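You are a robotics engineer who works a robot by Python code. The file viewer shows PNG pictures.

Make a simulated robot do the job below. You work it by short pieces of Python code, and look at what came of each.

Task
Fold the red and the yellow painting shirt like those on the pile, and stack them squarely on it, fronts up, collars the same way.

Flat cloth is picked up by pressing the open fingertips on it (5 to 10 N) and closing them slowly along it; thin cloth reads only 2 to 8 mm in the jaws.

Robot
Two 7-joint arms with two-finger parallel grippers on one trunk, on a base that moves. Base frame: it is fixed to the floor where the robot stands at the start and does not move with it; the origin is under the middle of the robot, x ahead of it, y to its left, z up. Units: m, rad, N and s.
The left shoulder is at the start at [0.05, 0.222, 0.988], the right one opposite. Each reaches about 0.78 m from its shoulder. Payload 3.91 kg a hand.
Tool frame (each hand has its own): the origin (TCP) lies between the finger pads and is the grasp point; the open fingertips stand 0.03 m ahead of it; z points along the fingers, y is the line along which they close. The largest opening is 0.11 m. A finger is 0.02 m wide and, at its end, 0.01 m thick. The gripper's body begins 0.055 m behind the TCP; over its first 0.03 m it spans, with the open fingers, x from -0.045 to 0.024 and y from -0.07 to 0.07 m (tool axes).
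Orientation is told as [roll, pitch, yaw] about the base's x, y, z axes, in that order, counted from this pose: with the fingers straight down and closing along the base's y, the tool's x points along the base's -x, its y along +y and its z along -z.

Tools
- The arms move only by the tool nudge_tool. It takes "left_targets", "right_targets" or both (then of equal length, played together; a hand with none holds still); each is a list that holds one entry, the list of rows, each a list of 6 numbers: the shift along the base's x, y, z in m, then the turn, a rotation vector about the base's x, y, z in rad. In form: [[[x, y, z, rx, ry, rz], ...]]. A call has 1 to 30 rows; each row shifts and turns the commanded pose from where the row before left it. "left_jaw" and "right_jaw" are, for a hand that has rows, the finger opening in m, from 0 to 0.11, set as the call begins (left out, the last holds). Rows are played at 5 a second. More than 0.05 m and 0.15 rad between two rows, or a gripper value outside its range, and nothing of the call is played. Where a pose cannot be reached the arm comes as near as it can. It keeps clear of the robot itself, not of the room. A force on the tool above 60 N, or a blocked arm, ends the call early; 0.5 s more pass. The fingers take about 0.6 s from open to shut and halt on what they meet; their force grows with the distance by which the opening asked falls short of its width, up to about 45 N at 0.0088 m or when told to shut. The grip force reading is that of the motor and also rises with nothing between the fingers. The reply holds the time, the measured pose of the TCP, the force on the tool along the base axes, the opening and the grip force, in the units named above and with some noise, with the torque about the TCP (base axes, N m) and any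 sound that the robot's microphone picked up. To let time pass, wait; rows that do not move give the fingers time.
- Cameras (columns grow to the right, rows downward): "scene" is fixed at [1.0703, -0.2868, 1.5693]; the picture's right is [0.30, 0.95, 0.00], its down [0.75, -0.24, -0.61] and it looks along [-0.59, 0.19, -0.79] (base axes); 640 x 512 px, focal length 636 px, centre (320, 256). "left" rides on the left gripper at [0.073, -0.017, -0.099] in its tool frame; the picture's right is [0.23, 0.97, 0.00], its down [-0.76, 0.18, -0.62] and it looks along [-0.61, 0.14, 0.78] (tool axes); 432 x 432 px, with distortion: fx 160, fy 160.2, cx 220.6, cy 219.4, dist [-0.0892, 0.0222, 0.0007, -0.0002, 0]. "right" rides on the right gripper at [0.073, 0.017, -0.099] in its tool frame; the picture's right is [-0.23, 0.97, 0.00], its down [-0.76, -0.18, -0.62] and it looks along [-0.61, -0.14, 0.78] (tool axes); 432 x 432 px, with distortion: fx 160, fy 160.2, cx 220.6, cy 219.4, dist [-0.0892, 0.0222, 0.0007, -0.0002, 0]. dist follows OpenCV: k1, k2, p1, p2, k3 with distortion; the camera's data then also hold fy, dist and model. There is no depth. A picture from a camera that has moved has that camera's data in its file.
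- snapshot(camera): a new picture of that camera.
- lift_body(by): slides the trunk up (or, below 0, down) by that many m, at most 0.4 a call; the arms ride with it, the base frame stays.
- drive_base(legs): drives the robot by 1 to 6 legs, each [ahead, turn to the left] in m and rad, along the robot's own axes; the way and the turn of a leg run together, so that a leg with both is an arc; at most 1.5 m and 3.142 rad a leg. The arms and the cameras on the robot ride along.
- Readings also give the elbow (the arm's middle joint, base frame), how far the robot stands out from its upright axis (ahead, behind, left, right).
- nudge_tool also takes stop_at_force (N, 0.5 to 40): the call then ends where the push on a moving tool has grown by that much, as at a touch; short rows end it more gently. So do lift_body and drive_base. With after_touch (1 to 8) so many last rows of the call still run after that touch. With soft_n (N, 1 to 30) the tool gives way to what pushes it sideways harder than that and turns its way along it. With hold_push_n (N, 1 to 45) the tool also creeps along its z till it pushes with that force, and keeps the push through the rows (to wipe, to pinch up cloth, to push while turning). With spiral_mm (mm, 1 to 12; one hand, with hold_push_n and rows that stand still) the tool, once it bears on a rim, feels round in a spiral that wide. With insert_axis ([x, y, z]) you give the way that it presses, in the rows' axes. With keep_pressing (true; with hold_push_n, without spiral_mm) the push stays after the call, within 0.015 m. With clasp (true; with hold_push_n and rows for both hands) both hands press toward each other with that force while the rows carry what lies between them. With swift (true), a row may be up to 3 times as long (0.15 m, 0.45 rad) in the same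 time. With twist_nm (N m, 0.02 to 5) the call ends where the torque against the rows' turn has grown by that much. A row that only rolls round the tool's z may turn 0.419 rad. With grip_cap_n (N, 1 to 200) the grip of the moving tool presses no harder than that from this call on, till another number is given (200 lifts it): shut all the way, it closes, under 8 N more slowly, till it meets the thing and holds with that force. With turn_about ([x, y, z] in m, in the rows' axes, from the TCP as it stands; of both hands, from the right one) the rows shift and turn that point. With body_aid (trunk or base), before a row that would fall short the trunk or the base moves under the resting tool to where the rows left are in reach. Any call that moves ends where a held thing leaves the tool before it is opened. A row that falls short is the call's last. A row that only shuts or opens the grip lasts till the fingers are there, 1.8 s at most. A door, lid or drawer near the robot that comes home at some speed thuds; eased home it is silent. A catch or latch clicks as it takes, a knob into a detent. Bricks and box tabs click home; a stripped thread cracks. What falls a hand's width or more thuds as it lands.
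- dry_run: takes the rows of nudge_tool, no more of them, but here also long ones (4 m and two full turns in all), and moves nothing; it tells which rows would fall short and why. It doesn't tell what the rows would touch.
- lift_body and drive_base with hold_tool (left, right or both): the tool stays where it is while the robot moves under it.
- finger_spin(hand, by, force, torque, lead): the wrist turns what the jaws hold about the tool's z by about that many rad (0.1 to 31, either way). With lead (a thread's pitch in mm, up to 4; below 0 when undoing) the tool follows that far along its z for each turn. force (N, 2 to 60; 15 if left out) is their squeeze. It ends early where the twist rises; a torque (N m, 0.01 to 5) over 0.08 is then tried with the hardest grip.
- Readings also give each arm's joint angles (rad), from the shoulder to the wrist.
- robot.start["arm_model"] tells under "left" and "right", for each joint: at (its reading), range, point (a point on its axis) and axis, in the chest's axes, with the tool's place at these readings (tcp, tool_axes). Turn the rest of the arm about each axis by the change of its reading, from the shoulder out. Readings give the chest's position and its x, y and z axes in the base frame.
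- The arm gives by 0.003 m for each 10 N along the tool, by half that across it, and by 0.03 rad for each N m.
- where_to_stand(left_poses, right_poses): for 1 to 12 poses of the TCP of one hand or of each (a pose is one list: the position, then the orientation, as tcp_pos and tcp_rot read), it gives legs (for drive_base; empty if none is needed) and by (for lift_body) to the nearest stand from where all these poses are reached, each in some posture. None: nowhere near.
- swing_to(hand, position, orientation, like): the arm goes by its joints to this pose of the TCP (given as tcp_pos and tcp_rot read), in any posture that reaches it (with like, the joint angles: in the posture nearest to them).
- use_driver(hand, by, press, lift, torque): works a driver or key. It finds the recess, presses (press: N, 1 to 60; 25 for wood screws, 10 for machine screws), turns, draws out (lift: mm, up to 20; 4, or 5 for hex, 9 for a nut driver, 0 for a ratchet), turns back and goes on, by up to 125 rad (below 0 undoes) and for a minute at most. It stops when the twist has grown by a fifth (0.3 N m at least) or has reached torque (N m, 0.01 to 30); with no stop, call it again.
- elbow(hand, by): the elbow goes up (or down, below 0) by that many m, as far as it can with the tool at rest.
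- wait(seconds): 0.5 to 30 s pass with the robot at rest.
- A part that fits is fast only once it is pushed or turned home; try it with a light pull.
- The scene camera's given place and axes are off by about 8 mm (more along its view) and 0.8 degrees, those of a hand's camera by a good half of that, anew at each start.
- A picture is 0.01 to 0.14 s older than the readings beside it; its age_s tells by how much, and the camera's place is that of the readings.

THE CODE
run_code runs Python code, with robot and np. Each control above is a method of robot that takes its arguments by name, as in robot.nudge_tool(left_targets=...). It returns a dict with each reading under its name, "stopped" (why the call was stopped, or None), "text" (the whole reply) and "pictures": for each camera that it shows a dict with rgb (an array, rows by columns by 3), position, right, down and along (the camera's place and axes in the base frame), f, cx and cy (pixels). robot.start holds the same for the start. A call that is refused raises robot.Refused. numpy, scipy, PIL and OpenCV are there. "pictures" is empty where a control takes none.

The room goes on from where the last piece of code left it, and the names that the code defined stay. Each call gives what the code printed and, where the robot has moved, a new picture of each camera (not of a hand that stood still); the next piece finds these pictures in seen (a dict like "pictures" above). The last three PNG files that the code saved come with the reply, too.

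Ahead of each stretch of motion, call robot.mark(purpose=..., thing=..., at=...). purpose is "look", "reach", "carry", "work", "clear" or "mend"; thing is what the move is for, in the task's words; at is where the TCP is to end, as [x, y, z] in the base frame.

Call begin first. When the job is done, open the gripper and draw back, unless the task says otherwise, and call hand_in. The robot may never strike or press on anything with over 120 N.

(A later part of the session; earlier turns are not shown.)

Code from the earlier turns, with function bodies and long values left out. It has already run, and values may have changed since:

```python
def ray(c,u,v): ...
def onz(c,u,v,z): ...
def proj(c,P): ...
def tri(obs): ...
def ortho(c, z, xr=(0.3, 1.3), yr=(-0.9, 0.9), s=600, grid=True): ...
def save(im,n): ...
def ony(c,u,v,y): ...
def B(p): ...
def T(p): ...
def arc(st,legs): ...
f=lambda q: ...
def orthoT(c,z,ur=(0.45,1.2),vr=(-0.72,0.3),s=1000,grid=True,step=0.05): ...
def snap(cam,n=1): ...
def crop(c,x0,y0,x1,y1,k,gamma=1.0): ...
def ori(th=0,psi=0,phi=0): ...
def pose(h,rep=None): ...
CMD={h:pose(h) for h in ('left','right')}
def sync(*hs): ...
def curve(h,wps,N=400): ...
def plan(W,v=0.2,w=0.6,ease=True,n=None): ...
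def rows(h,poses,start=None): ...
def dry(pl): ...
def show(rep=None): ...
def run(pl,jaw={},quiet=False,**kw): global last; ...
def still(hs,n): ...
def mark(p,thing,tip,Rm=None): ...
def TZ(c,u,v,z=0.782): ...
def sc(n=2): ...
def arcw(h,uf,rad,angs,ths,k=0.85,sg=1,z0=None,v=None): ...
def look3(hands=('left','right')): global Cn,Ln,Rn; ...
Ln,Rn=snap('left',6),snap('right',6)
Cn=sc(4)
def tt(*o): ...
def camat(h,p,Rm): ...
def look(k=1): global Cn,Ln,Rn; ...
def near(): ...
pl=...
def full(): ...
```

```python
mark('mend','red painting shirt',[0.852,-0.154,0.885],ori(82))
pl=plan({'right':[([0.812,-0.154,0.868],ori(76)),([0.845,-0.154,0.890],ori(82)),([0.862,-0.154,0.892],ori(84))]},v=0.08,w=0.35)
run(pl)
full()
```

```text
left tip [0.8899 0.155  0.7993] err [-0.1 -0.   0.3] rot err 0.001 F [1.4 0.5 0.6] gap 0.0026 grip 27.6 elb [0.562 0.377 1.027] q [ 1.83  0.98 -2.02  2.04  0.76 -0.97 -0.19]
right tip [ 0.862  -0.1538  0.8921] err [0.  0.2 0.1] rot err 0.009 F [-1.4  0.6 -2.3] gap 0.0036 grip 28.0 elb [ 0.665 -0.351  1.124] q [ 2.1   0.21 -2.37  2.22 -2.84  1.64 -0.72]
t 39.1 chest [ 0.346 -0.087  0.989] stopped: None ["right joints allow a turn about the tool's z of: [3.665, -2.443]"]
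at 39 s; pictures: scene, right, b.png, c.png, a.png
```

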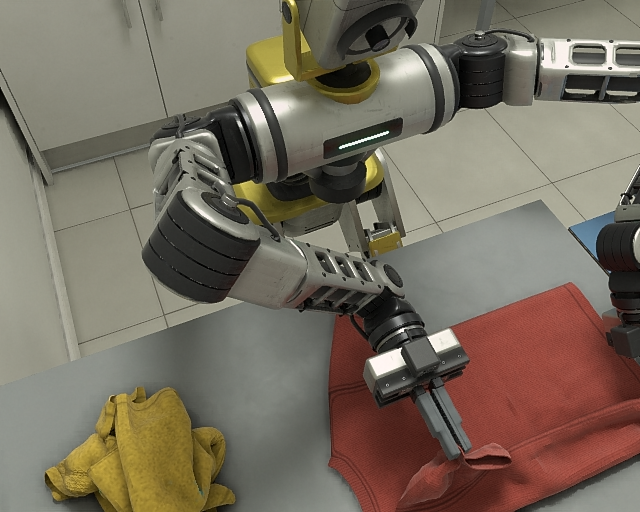

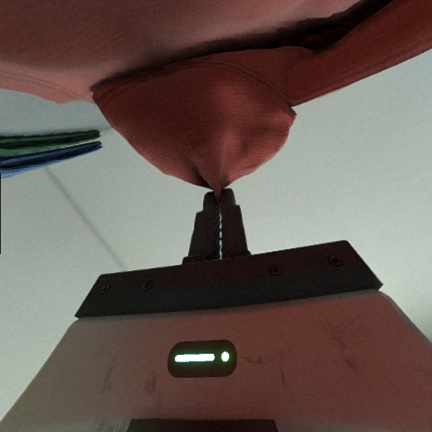

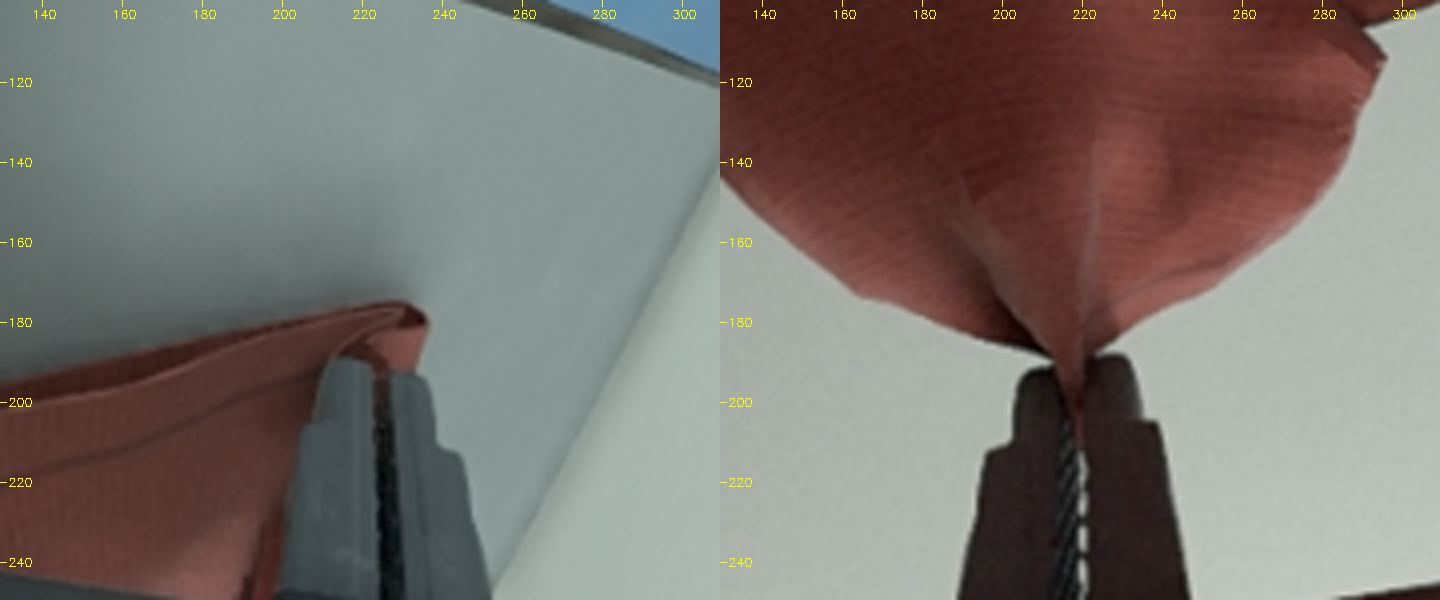

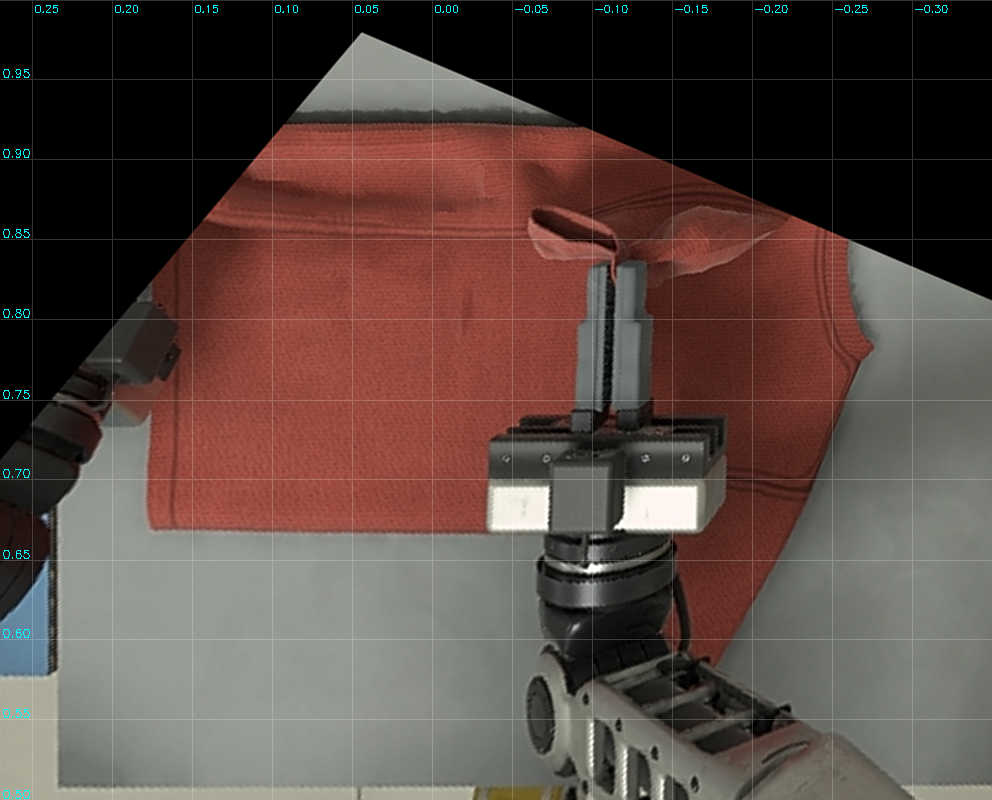

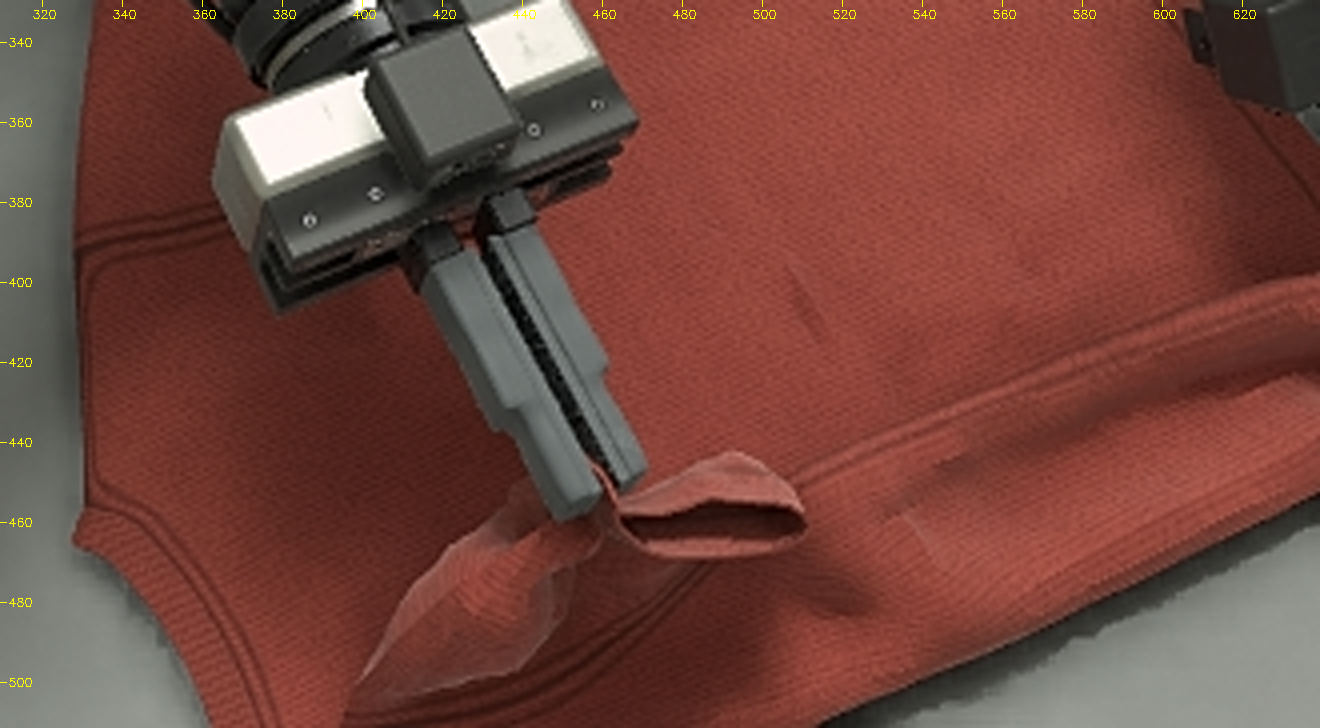

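```python
run(plan({'right':[([0.837,-0.154,0.888],ori(86))]},v=0.06,w=0.35),quiet=True)
mark('clear','red painting shirt',[0.84,0.155,0.85],ori(0,-90,35))
pl={'right':[CMD['right']]*3,'left':[CMD['left']]+[(np.array(p),ori(0,-90,47)) for p in ([0.886,0.155,0.803],[0.876,0.155,0.812])]}
run(pl,jaw={'left':0.014,'right':0.03})
full()
```

```text
left tip [0.8752 0.1552 0.8117] err [-0.8  0.2 -0.3] rot err 0.007 F [0.8 0.9 0.1] gap 0.0135 grip 0.1 elb [0.551 0.385 1.029] q [ 1.86  1.02 -2.01  2.11  0.76 -1.01 -0.19]
right tip [ 0.8373 -0.1535  0.8877] err [ 0.3  0.5 -0.3] rot err 0.004 F [ 0.9  1.2 -2.2] gap 0.0296 grip 0.0 elb [ 0.67  -0.339  1.117] q [ 2.07  0.18 -2.38  2.29 -2.85  1.77 -0.69]
t 41.7 chest [ 0.346 -0.087  0.989] stopped: None ["left joints allow a turn about the tool's z of: [3.142, -3.491]", "right joints allow a turn about the tool's z of: [3.665, -2.618]"]
at 42 s; pictures: scene, right, left, b.png, c.png, a.png
```

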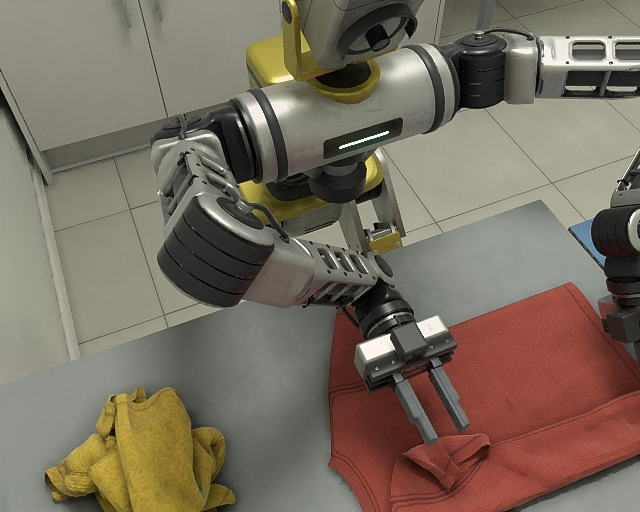

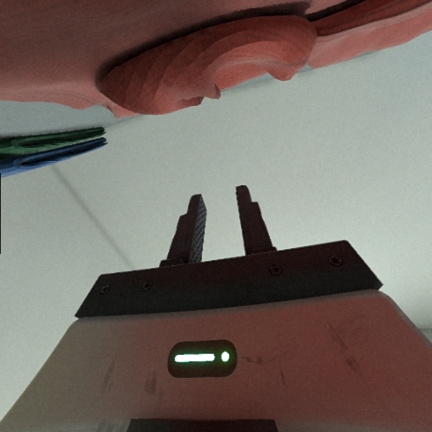

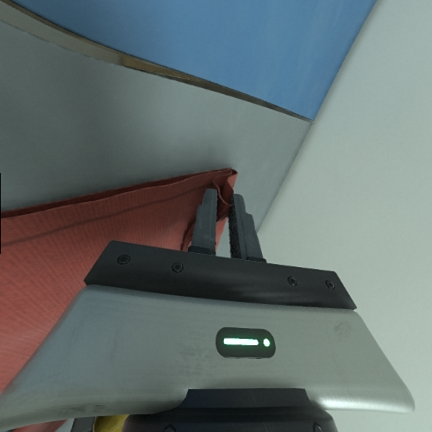

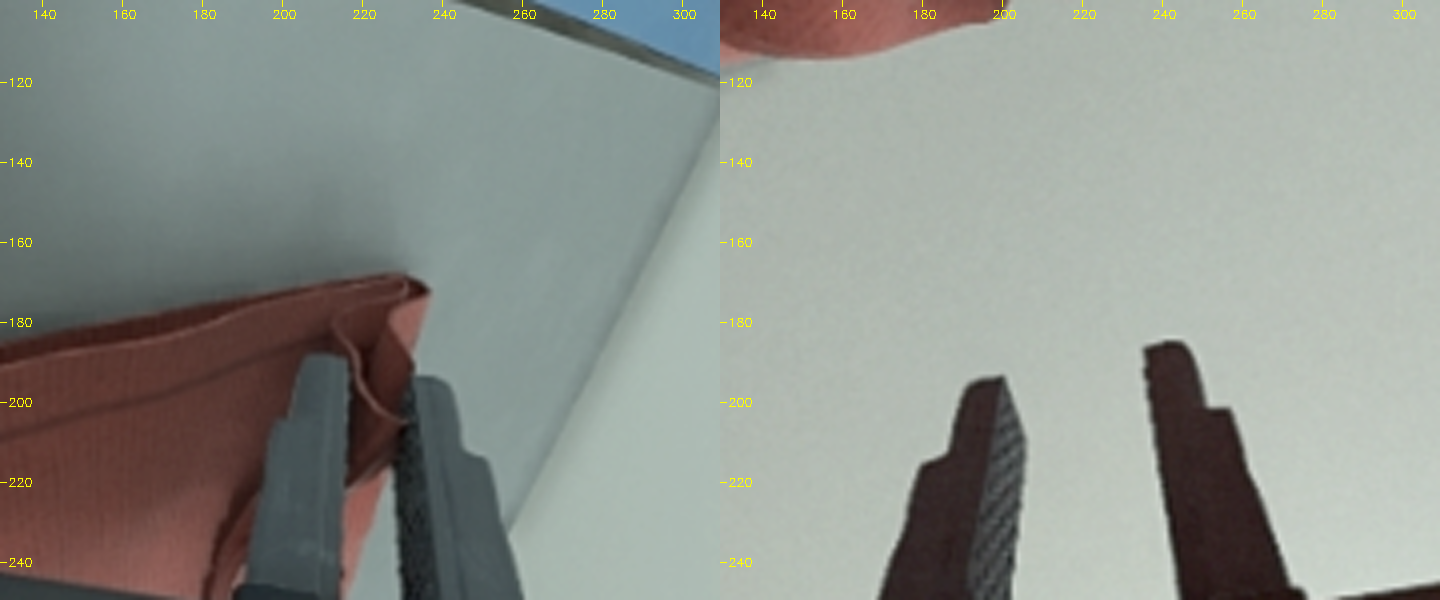

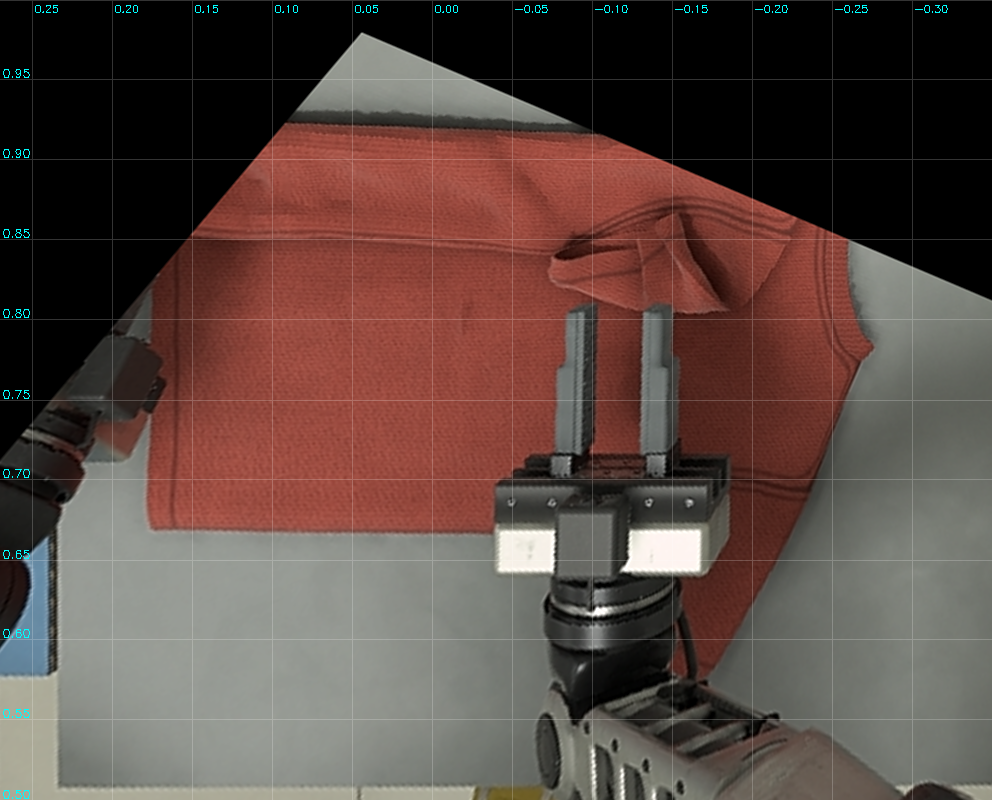

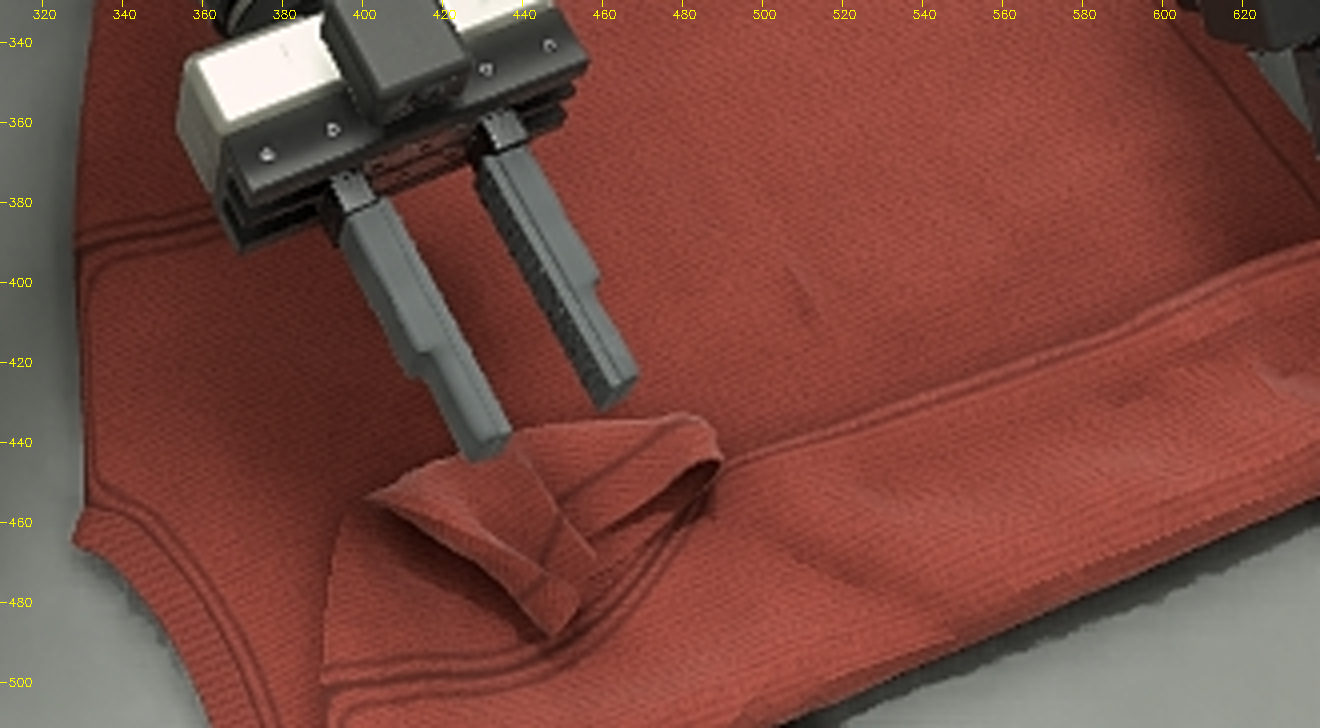

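```python
save(crop(Rn,80,0,340,130,5,0.6),'b.png')
print('tip',tt((Cn,447,488),(Rn,217,97)),'cuff low',tt((Cn,489,445),(Rn,290,78)),'top edge',tt((Cn,401,453),(Rn,105,92)))
```

```text
tip (array([ 0.8709, -0.1492,  0.8075]), [0.0113, 0.0113]) cuff low (array([ 0.8464, -0.0873,  0.812 ]), [0.0014, 0.0014]) top edge (array([ 0.8083, -0.1915,  0.7985]), [0.0029, 0.0029])
at 42 s; pictures: b.png
```

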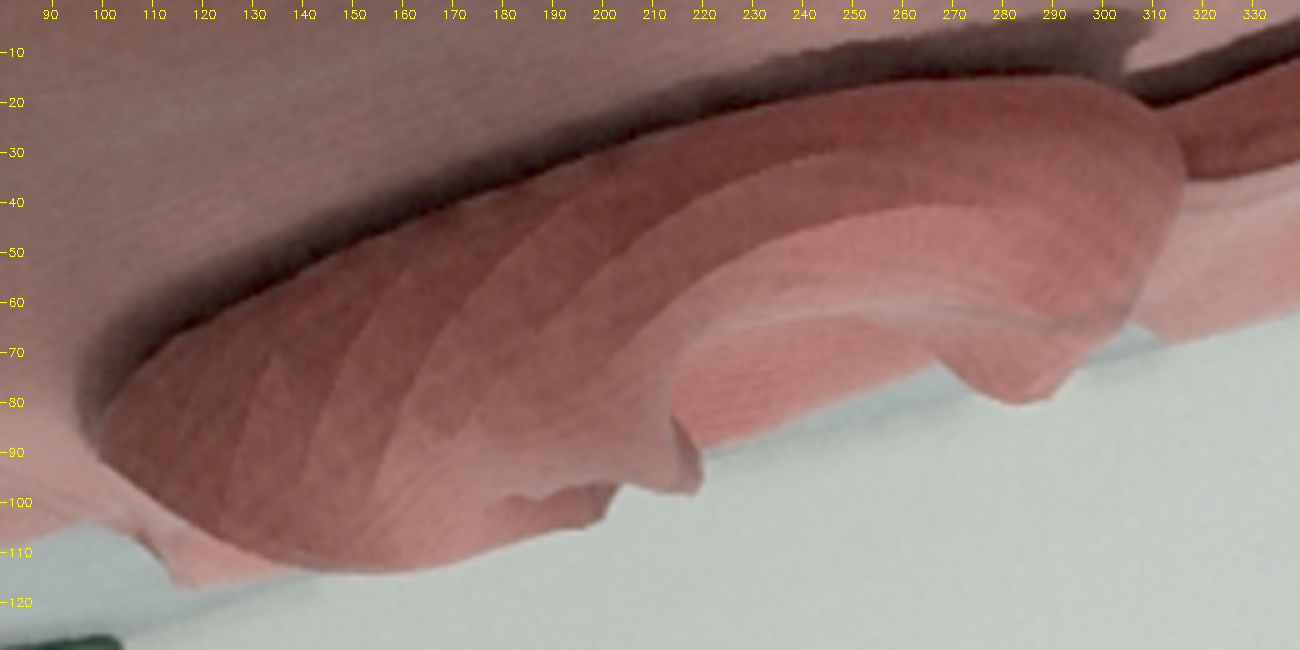

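```python
mark('mend','red painting shirt',[0.745,-0.138,0.792],ori(10))
pl=plan({'right':[([0.855,-0.148,0.872],ori(62)),([0.88,-0.142,0.85],ori(38)),([0.894,-0.138,0.825],ori(18)),([0.894,-0.138,0.80],ori(10))],
         'left':[([0.856,0.155,0.804],ori(0,-90,33)),([0.832,0.155,0.798],ori(0,-90,16)),([0.785,0.155,0.83],ori(0,-90,4)),([0.74,0.155,0.85],ori(0,-90,0))]},v=0.12,w=0.7)
run(pl,jaw={'right':0.025},quiet=True)
look(); r0=crop(Rn,110,90,330,250,4,0.8)
pl=plan({'right':[([0.85,-0.138,0.797],None),([0.82,-0.138,0.802],None),([0.79,-0.138,0.803],None),([0.765,-0.138,0.795],None),([0.742,-0.138,0.792],None)]},v=0.08)
run(pl)
full(); save(np.hstack([r0,crop(Rn,110,90,330,250,4,0.8)]),'b.png')
```

```text
left tip [0.7395 0.155  0.8495] err [-0.5  0.  -0.5] rot err 0.005 F [ 0.1 -0.5 -1. ] gap 0.0135 grip 0.0 elb [0.549 0.374 1.075] q [ 2.1   0.96 -1.93  1.96  1.87 -1.53 -0.65]
right tip [ 0.7427 -0.1372  0.7918] err [ 0.7  0.8 -0.2] rot err 0.01 F [ 1.1  1.  -1.2] gap 0.0247 grip 0.0 elb [ 0.651 -0.396  1.126] q [ 2.11  0.38 -2.08  2.02 -1.4   1.11 -1.6 ]
t 47.2 chest [ 0.346 -0.087  0.988] stopped: None ["right joints allow a turn about the tool's z of: [4.887, -1.396]"]
at 47 s; pictures: scene, right, left, c.png, a.png, b.png
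```

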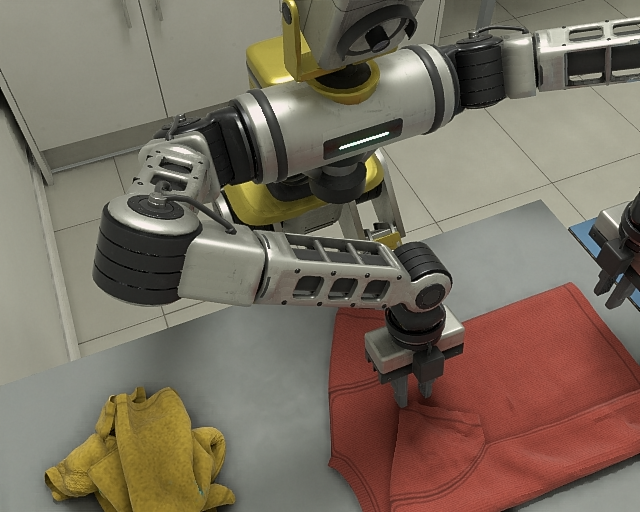

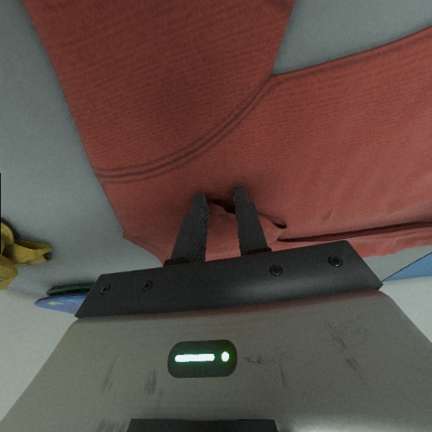

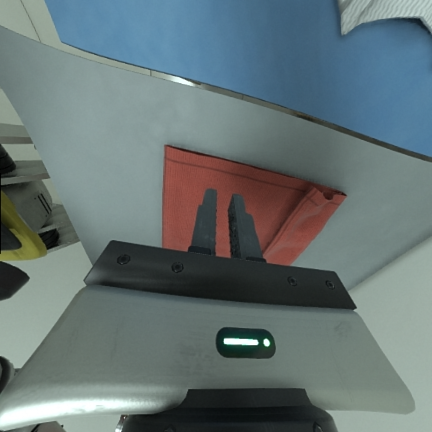

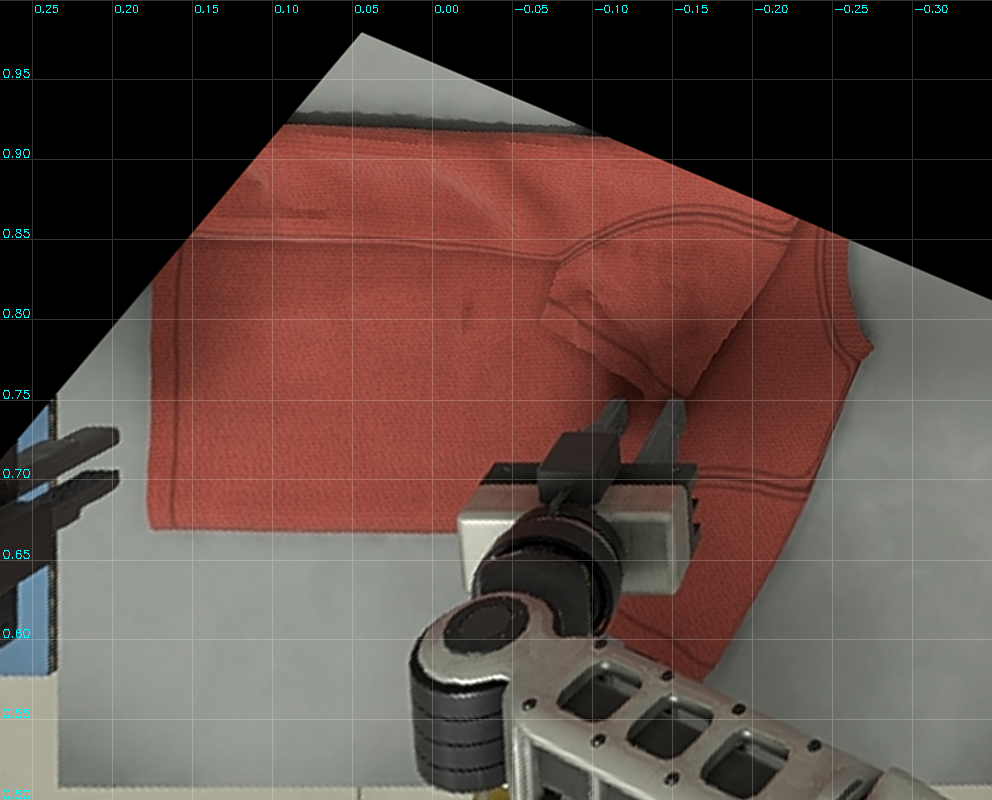

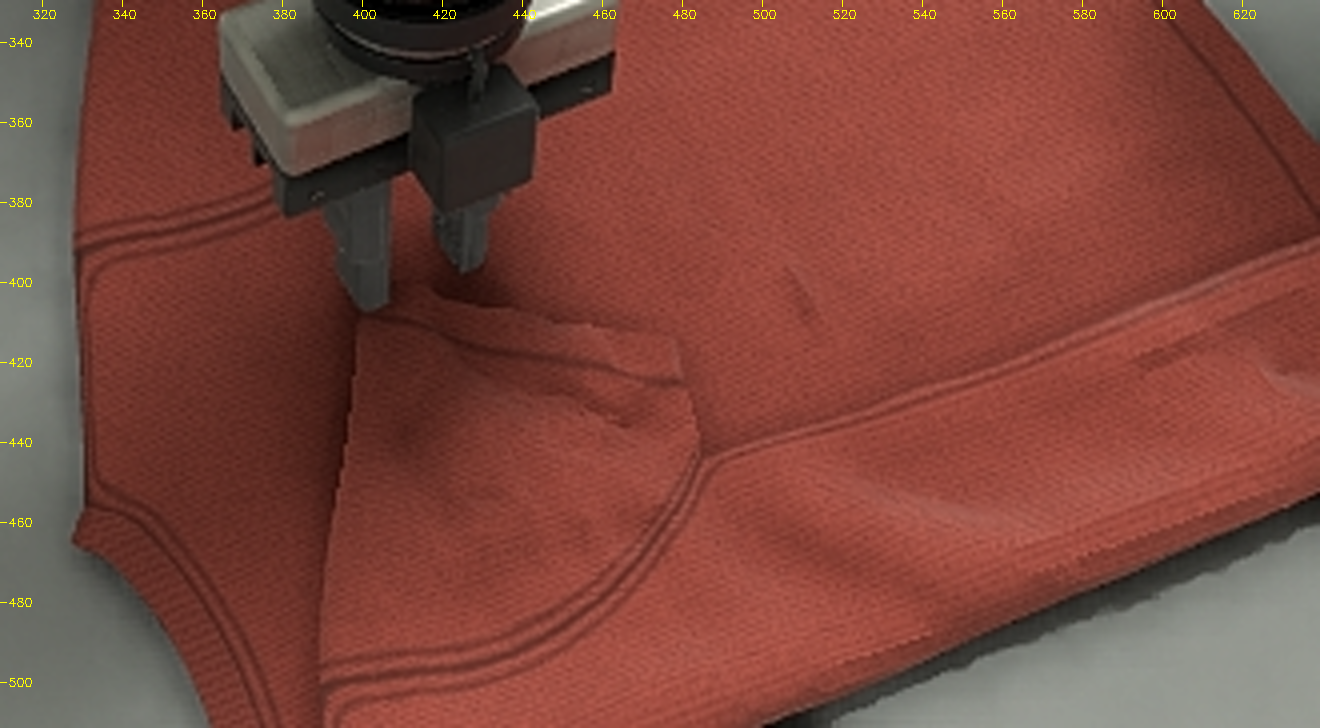

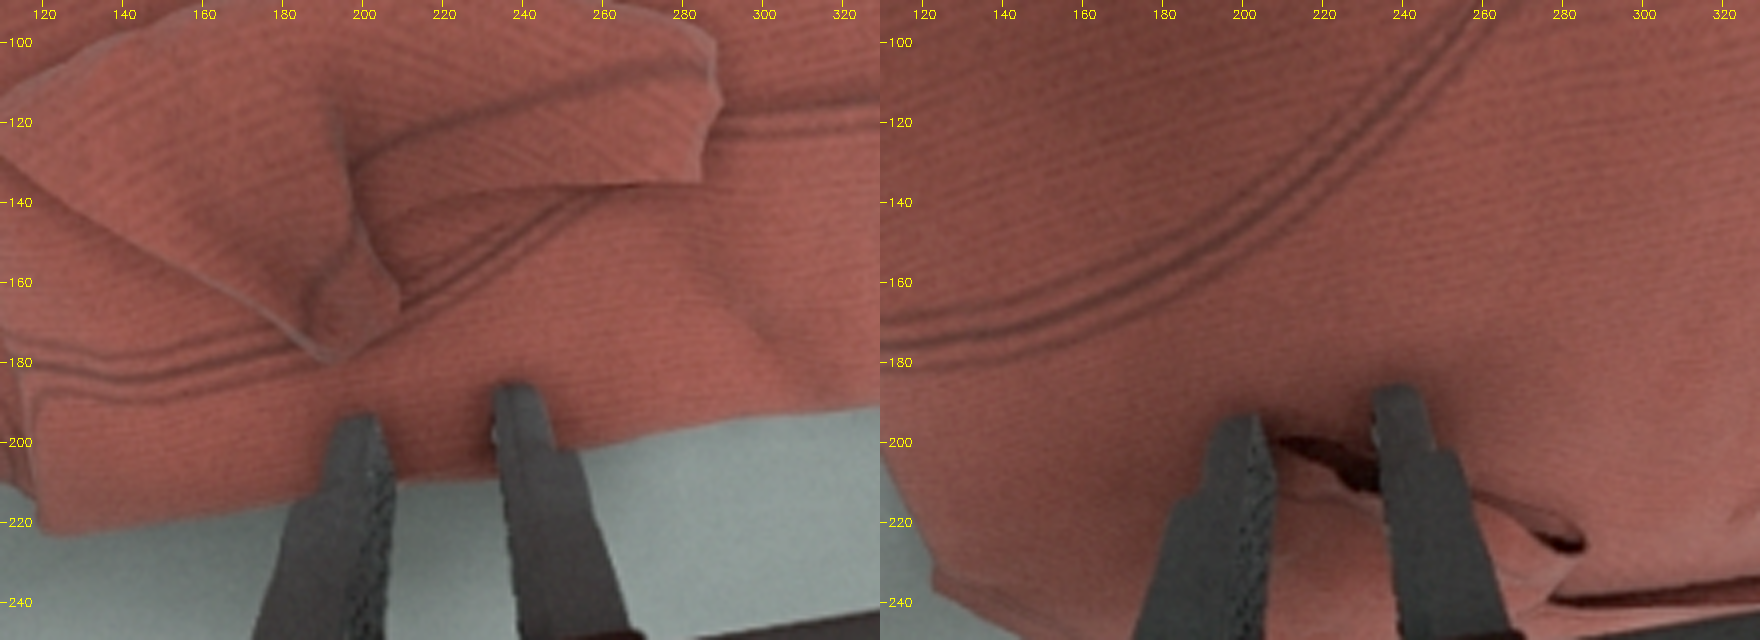

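```python
mark('reach','red painting shirt',[0.586,-0.161,0.784],ori(0,-90,3))
pl=plan({'right':[([0.715,-0.142,0.82],ori(6,-15)),([0.63,-0.158,0.83],ori(2,-65,2)),([0.586,-0.161,0.80],ori(0,-90,3))],
         'left':[([0.72,0.156,0.842],ori(0,-90,1)),([0.692,0.158,0.825],ori(0,-90,2)),([0.682,0.158,0.80],ori(0,-90,3))]},v=0.15,w=0.72)
dry(pl)
run(pl,jaw={'right':0.034,'left':0.034})
look();near()
save(np.hstack([orthoT(Ln,0.783,(0.62,0.96),(0.04,0.26),2000,step=0.02),orthoT(Rn,0.783,(0.52,0.86),(-0.26,-0.04),2000,step=0.02)]),'a.png')
```

```text
13 rows: every row is in reach
left tip [0.6811 0.1589 0.7996] err [-0.9  0.9 -0.4] rot err 0.006 F [0.2 1.1 0.2] gap 0.0335 grip 0.0 elb [0.513 0.401 1.05 ] q [ 2.07  1.13 -2.01  2.28  1.7  -1.42 -0.5 ]
right tip [ 0.586  -0.1608  0.7998] err [ 0.   0.2 -0.2] rot err 0.007 F [ 1.3  0.6 -0.3] gap 0.0335 grip 0.0 elb [ 0.594 -0.379  1.206] q [ 2.46  0.31 -2.15  2.48 -1.16  0.85  0.22]
t 50.2 chest [ 0.346 -0.087  0.988] stopped: None ["left joints allow a turn about the tool's z of: [2.443, -3.491]", "right joints allow a turn about the tool's z of: [3.84, -3.316]"]
at 50 s; pictures: scene, right, left, b.png, a.png
```

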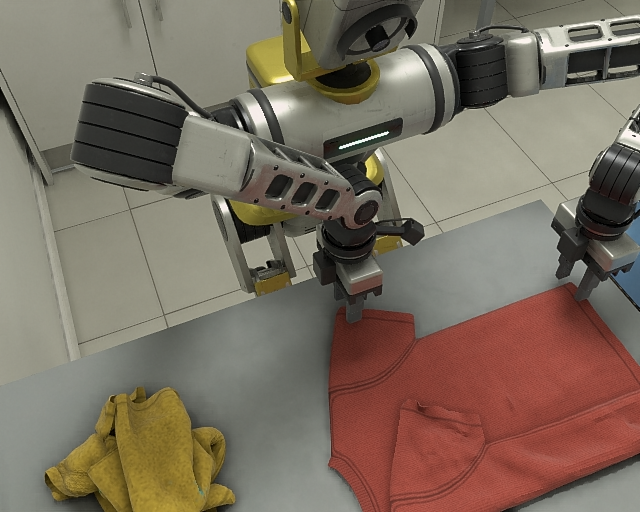

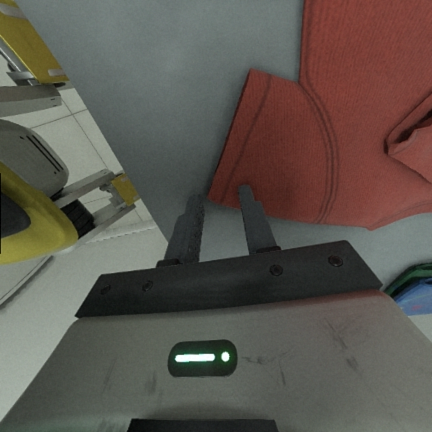

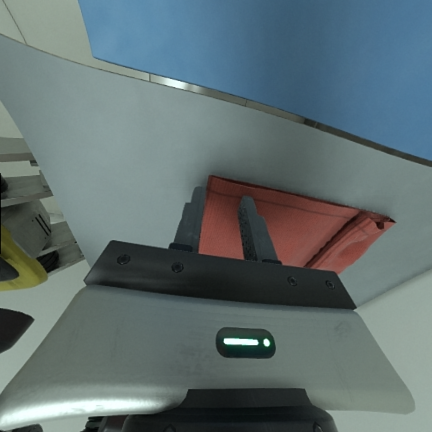

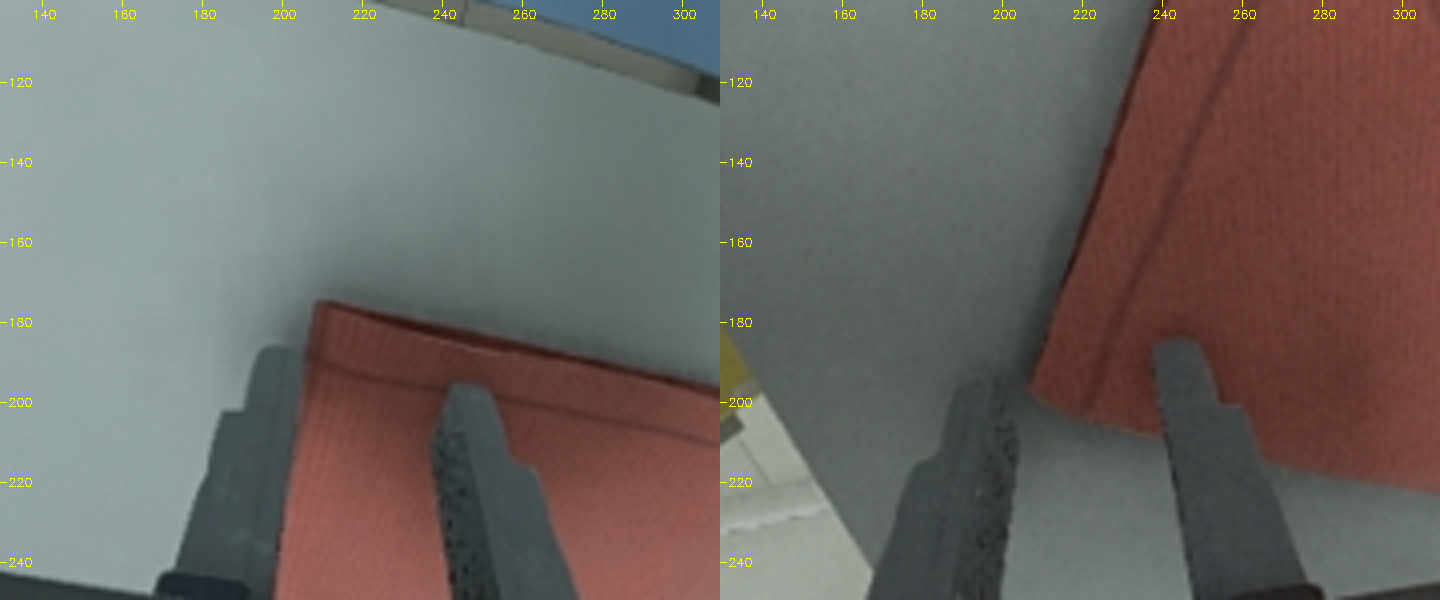

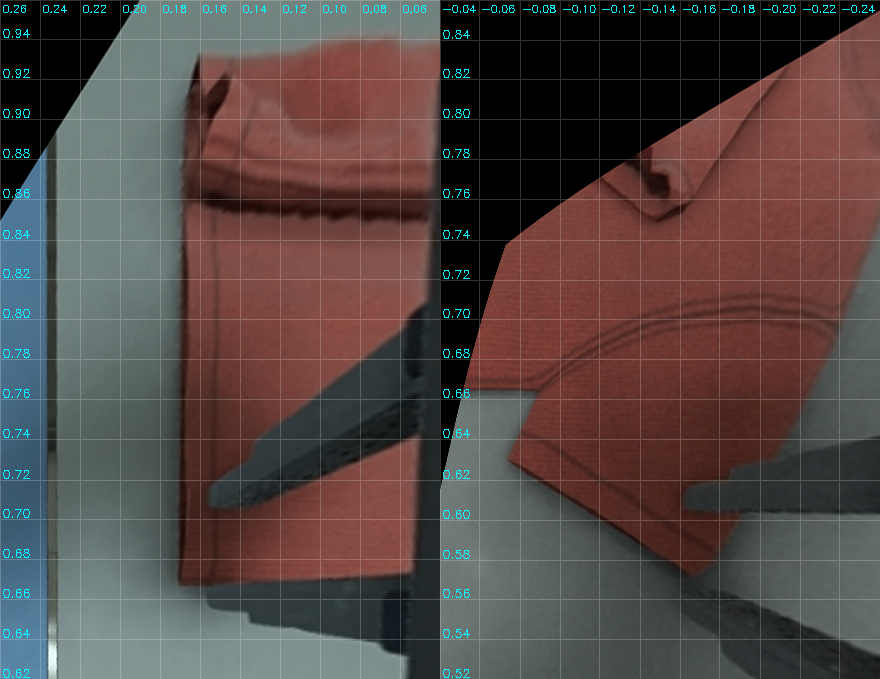

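```python
def pinch(tg,push=7,cap=30,shift={},nclose=6):
    hs=tuple(tg)
    run(plan({h:[(tg[h],None)] for h in hs},v=0.04,ease=False),quiet=True)
    run(still(hs,4),hold_push_n=push)
    pl=still(hs,nclose)
    for h,d in shift.items():
        p,Rm=CMD[h]; pl[h]=[(p+np.array(d)*min(1,(k+1)/4),Rm) for k in range(nclose)]
    run(pl,jaw={h:0 for h in hs},hold_push_n=push,grip_cap_n=cap)
pinch({'left':[0.680,0.156,0.786],'right':[0.585,-0.165,0.786]})
full()
```

```text
left tip [0.6794 0.1564 0.7814] err [-0.6  0.4 -4.6] rot err 0.003 F [ 1.2 -0.3  6. ] gap 0.0335 grip 0.0 elb [0.518 0.4   1.044] q [ 2.02  1.12 -2.03  2.29  1.64 -1.38 -0.48]
right tip [ 0.5851 -0.1648  0.7815] err [ 0.1  0.2 -4.5] rot err 0.006 F [-0.4  0.2  4.8] gap 0.0335 grip 0.1 elb [ 0.602 -0.37   1.201] q [ 2.43  0.28 -2.21  2.49 -1.25  0.8   0.28]
t 52.2 chest [ 0.346 -0.087  0.989] stopped: None ["left joints allow a turn about the tool's z of: [2.443, -3.491]", "right joints allow a turn about the tool's z of: [4.189, -3.316]"]
left tip [0.6808 0.1564 0.7819] err [1.3 0.  0.4] rot err 0.011 F [ 1.  -0.3  9.1] gap 0.0036 grip 27.9 elb [0.517 0.401 1.044] q [ 2.02  1.12 -2.03  2.29  1.63 -1.38 -0.47]
right tip [ 0.5859 -0.1643  0.782 ] err [0.8 0.5 0.5] rot err 0.004 F [-0.3  0.1  5.5] gap 0.0026 grip 27.6 elb [ 0.602 -0.371  1.2  ] q [ 2.43  0.28 -2.21  2.49 -1.25  0.8   0.27]
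t 54.8 chest [ 0.346 -0.087  0.988] stopped: None ["left joints allow a turn about the tool's z of: [2.443, -3.491]", "right joints allow a turn about the tool's z of: [4.189, -3.316]"]
at 55 s; pictures: scene, right, left, b.png, c.png, a.png
```

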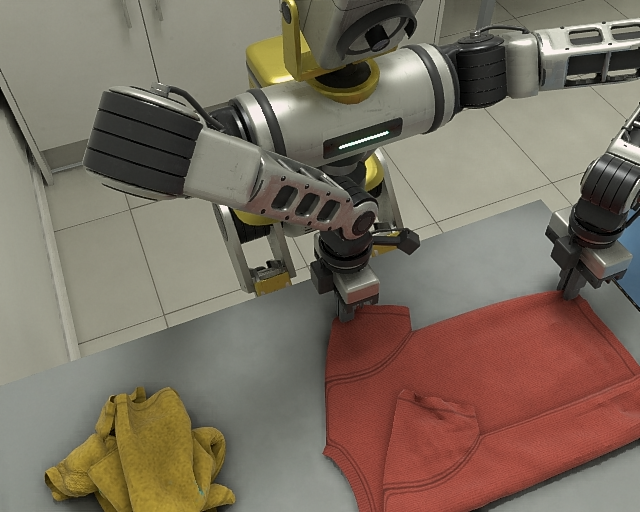

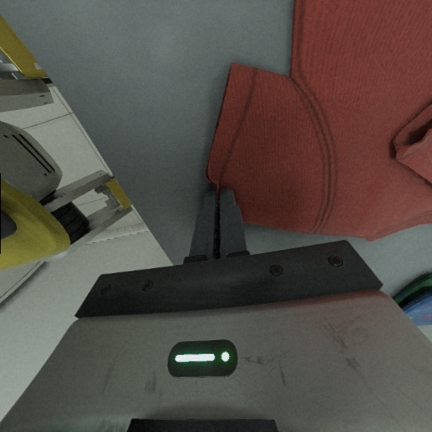

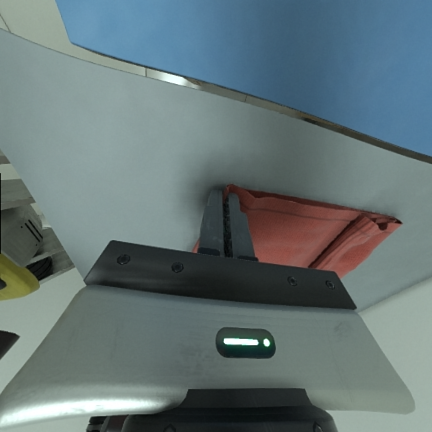

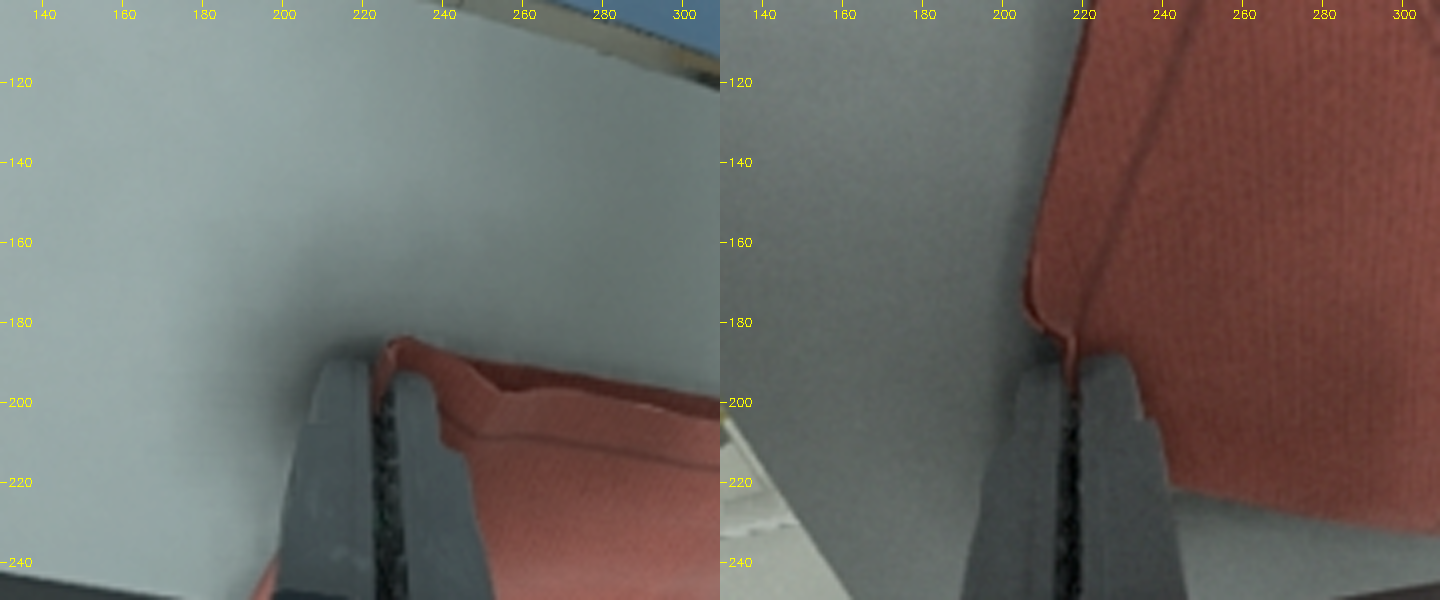

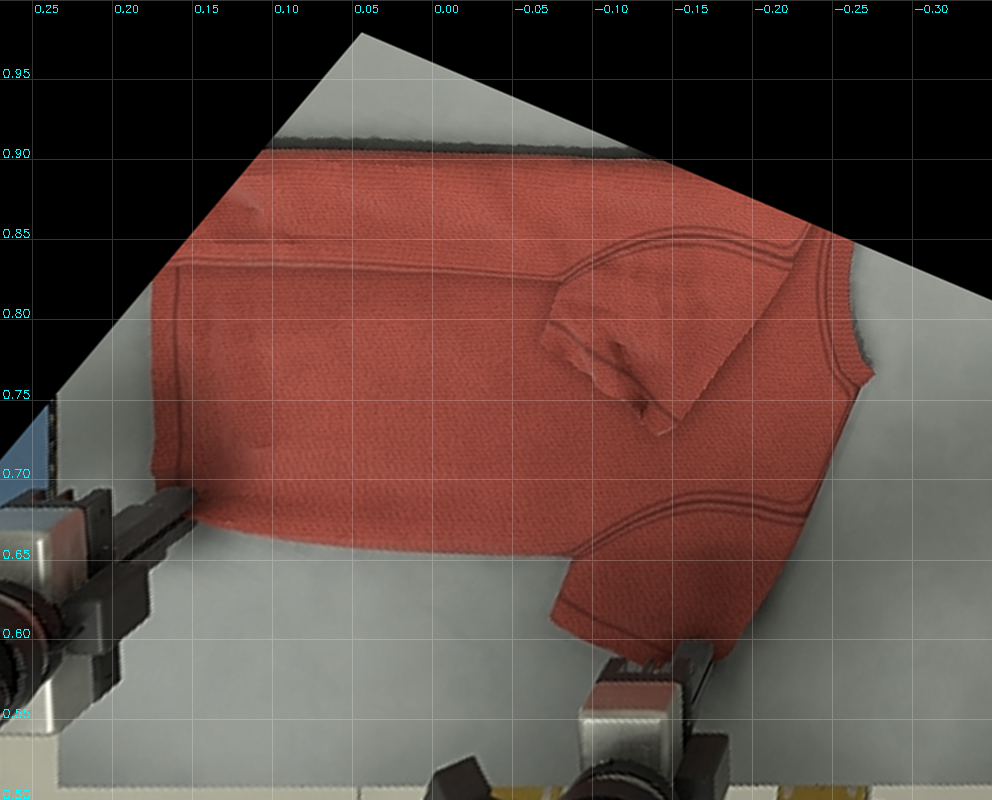

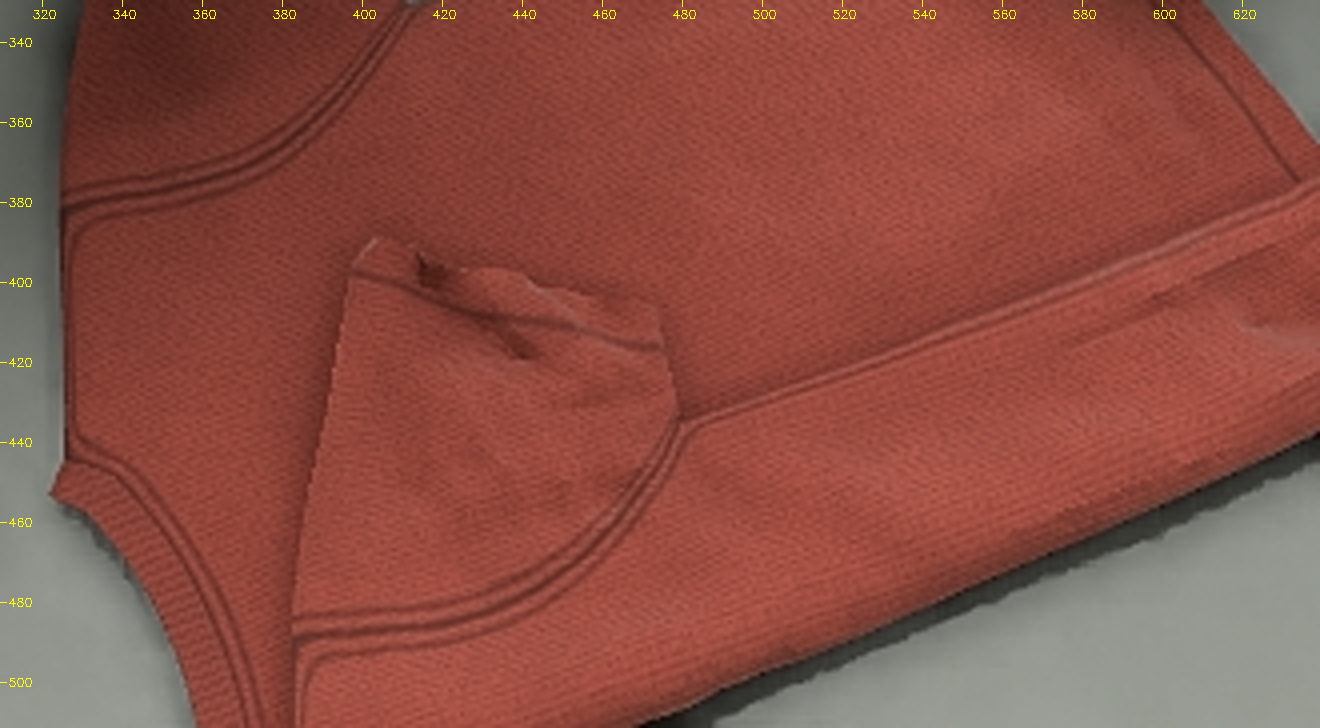

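```python
mark('work','red painting shirt',[0.843,-0.165,0.803],ori(0,-90,-25))
o=lambda f: ori(0,-90,f)
pl=plan({'left':[([0.690,0.156,0.806],o(-3)),([0.712,0.156,0.824],o(-14)),([0.735,0.156,0.828],o(-25)),([0.752,0.156,0.819],o(-35))],
         'right':[([0.608,-0.165,0.842],o(-3)),([0.675,-0.165,0.893],o(-12)),([0.755,-0.165,0.895],o(-21)),([0.812,-0.165,0.855],o(-27))]},v=0.14,w=0.5)
dry(pl)
run(pl); sync()
full()
```

```text
12 rows: every row is in reach
left tip [0.7505 0.1555 0.8156] err [-1.5 -0.5 -3.4] rot err 0.01 F [-1.1  0.8  0.7] gap 0.0034 grip 27.2 elb [0.633 0.299 1.046] q [ 1.83  0.61 -1.99  1.31  2.2  -1.89 -0.95]
right tip [ 0.8113 -0.1652  0.8521] err [-0.7 -0.2 -2.9] rot err 0.002 F [-0.6 -0.6  1. ] gap 0.0023 grip 27.5 elb [ 0.683 -0.337  1.085] q [ 1.94  0.18 -2.1   1.01 -0.71  1.77 -0.86]
t 57.7 chest [ 0.346 -0.087  0.989] stopped: None ["left joints allow a turn about the tool's z of: [2.094, -4.189]", "right joints allow a turn about the tool's z of: [4.014, -2.269]"]
at 58 s; pictures: scene, right, left, b.png, c.png, a.png
```

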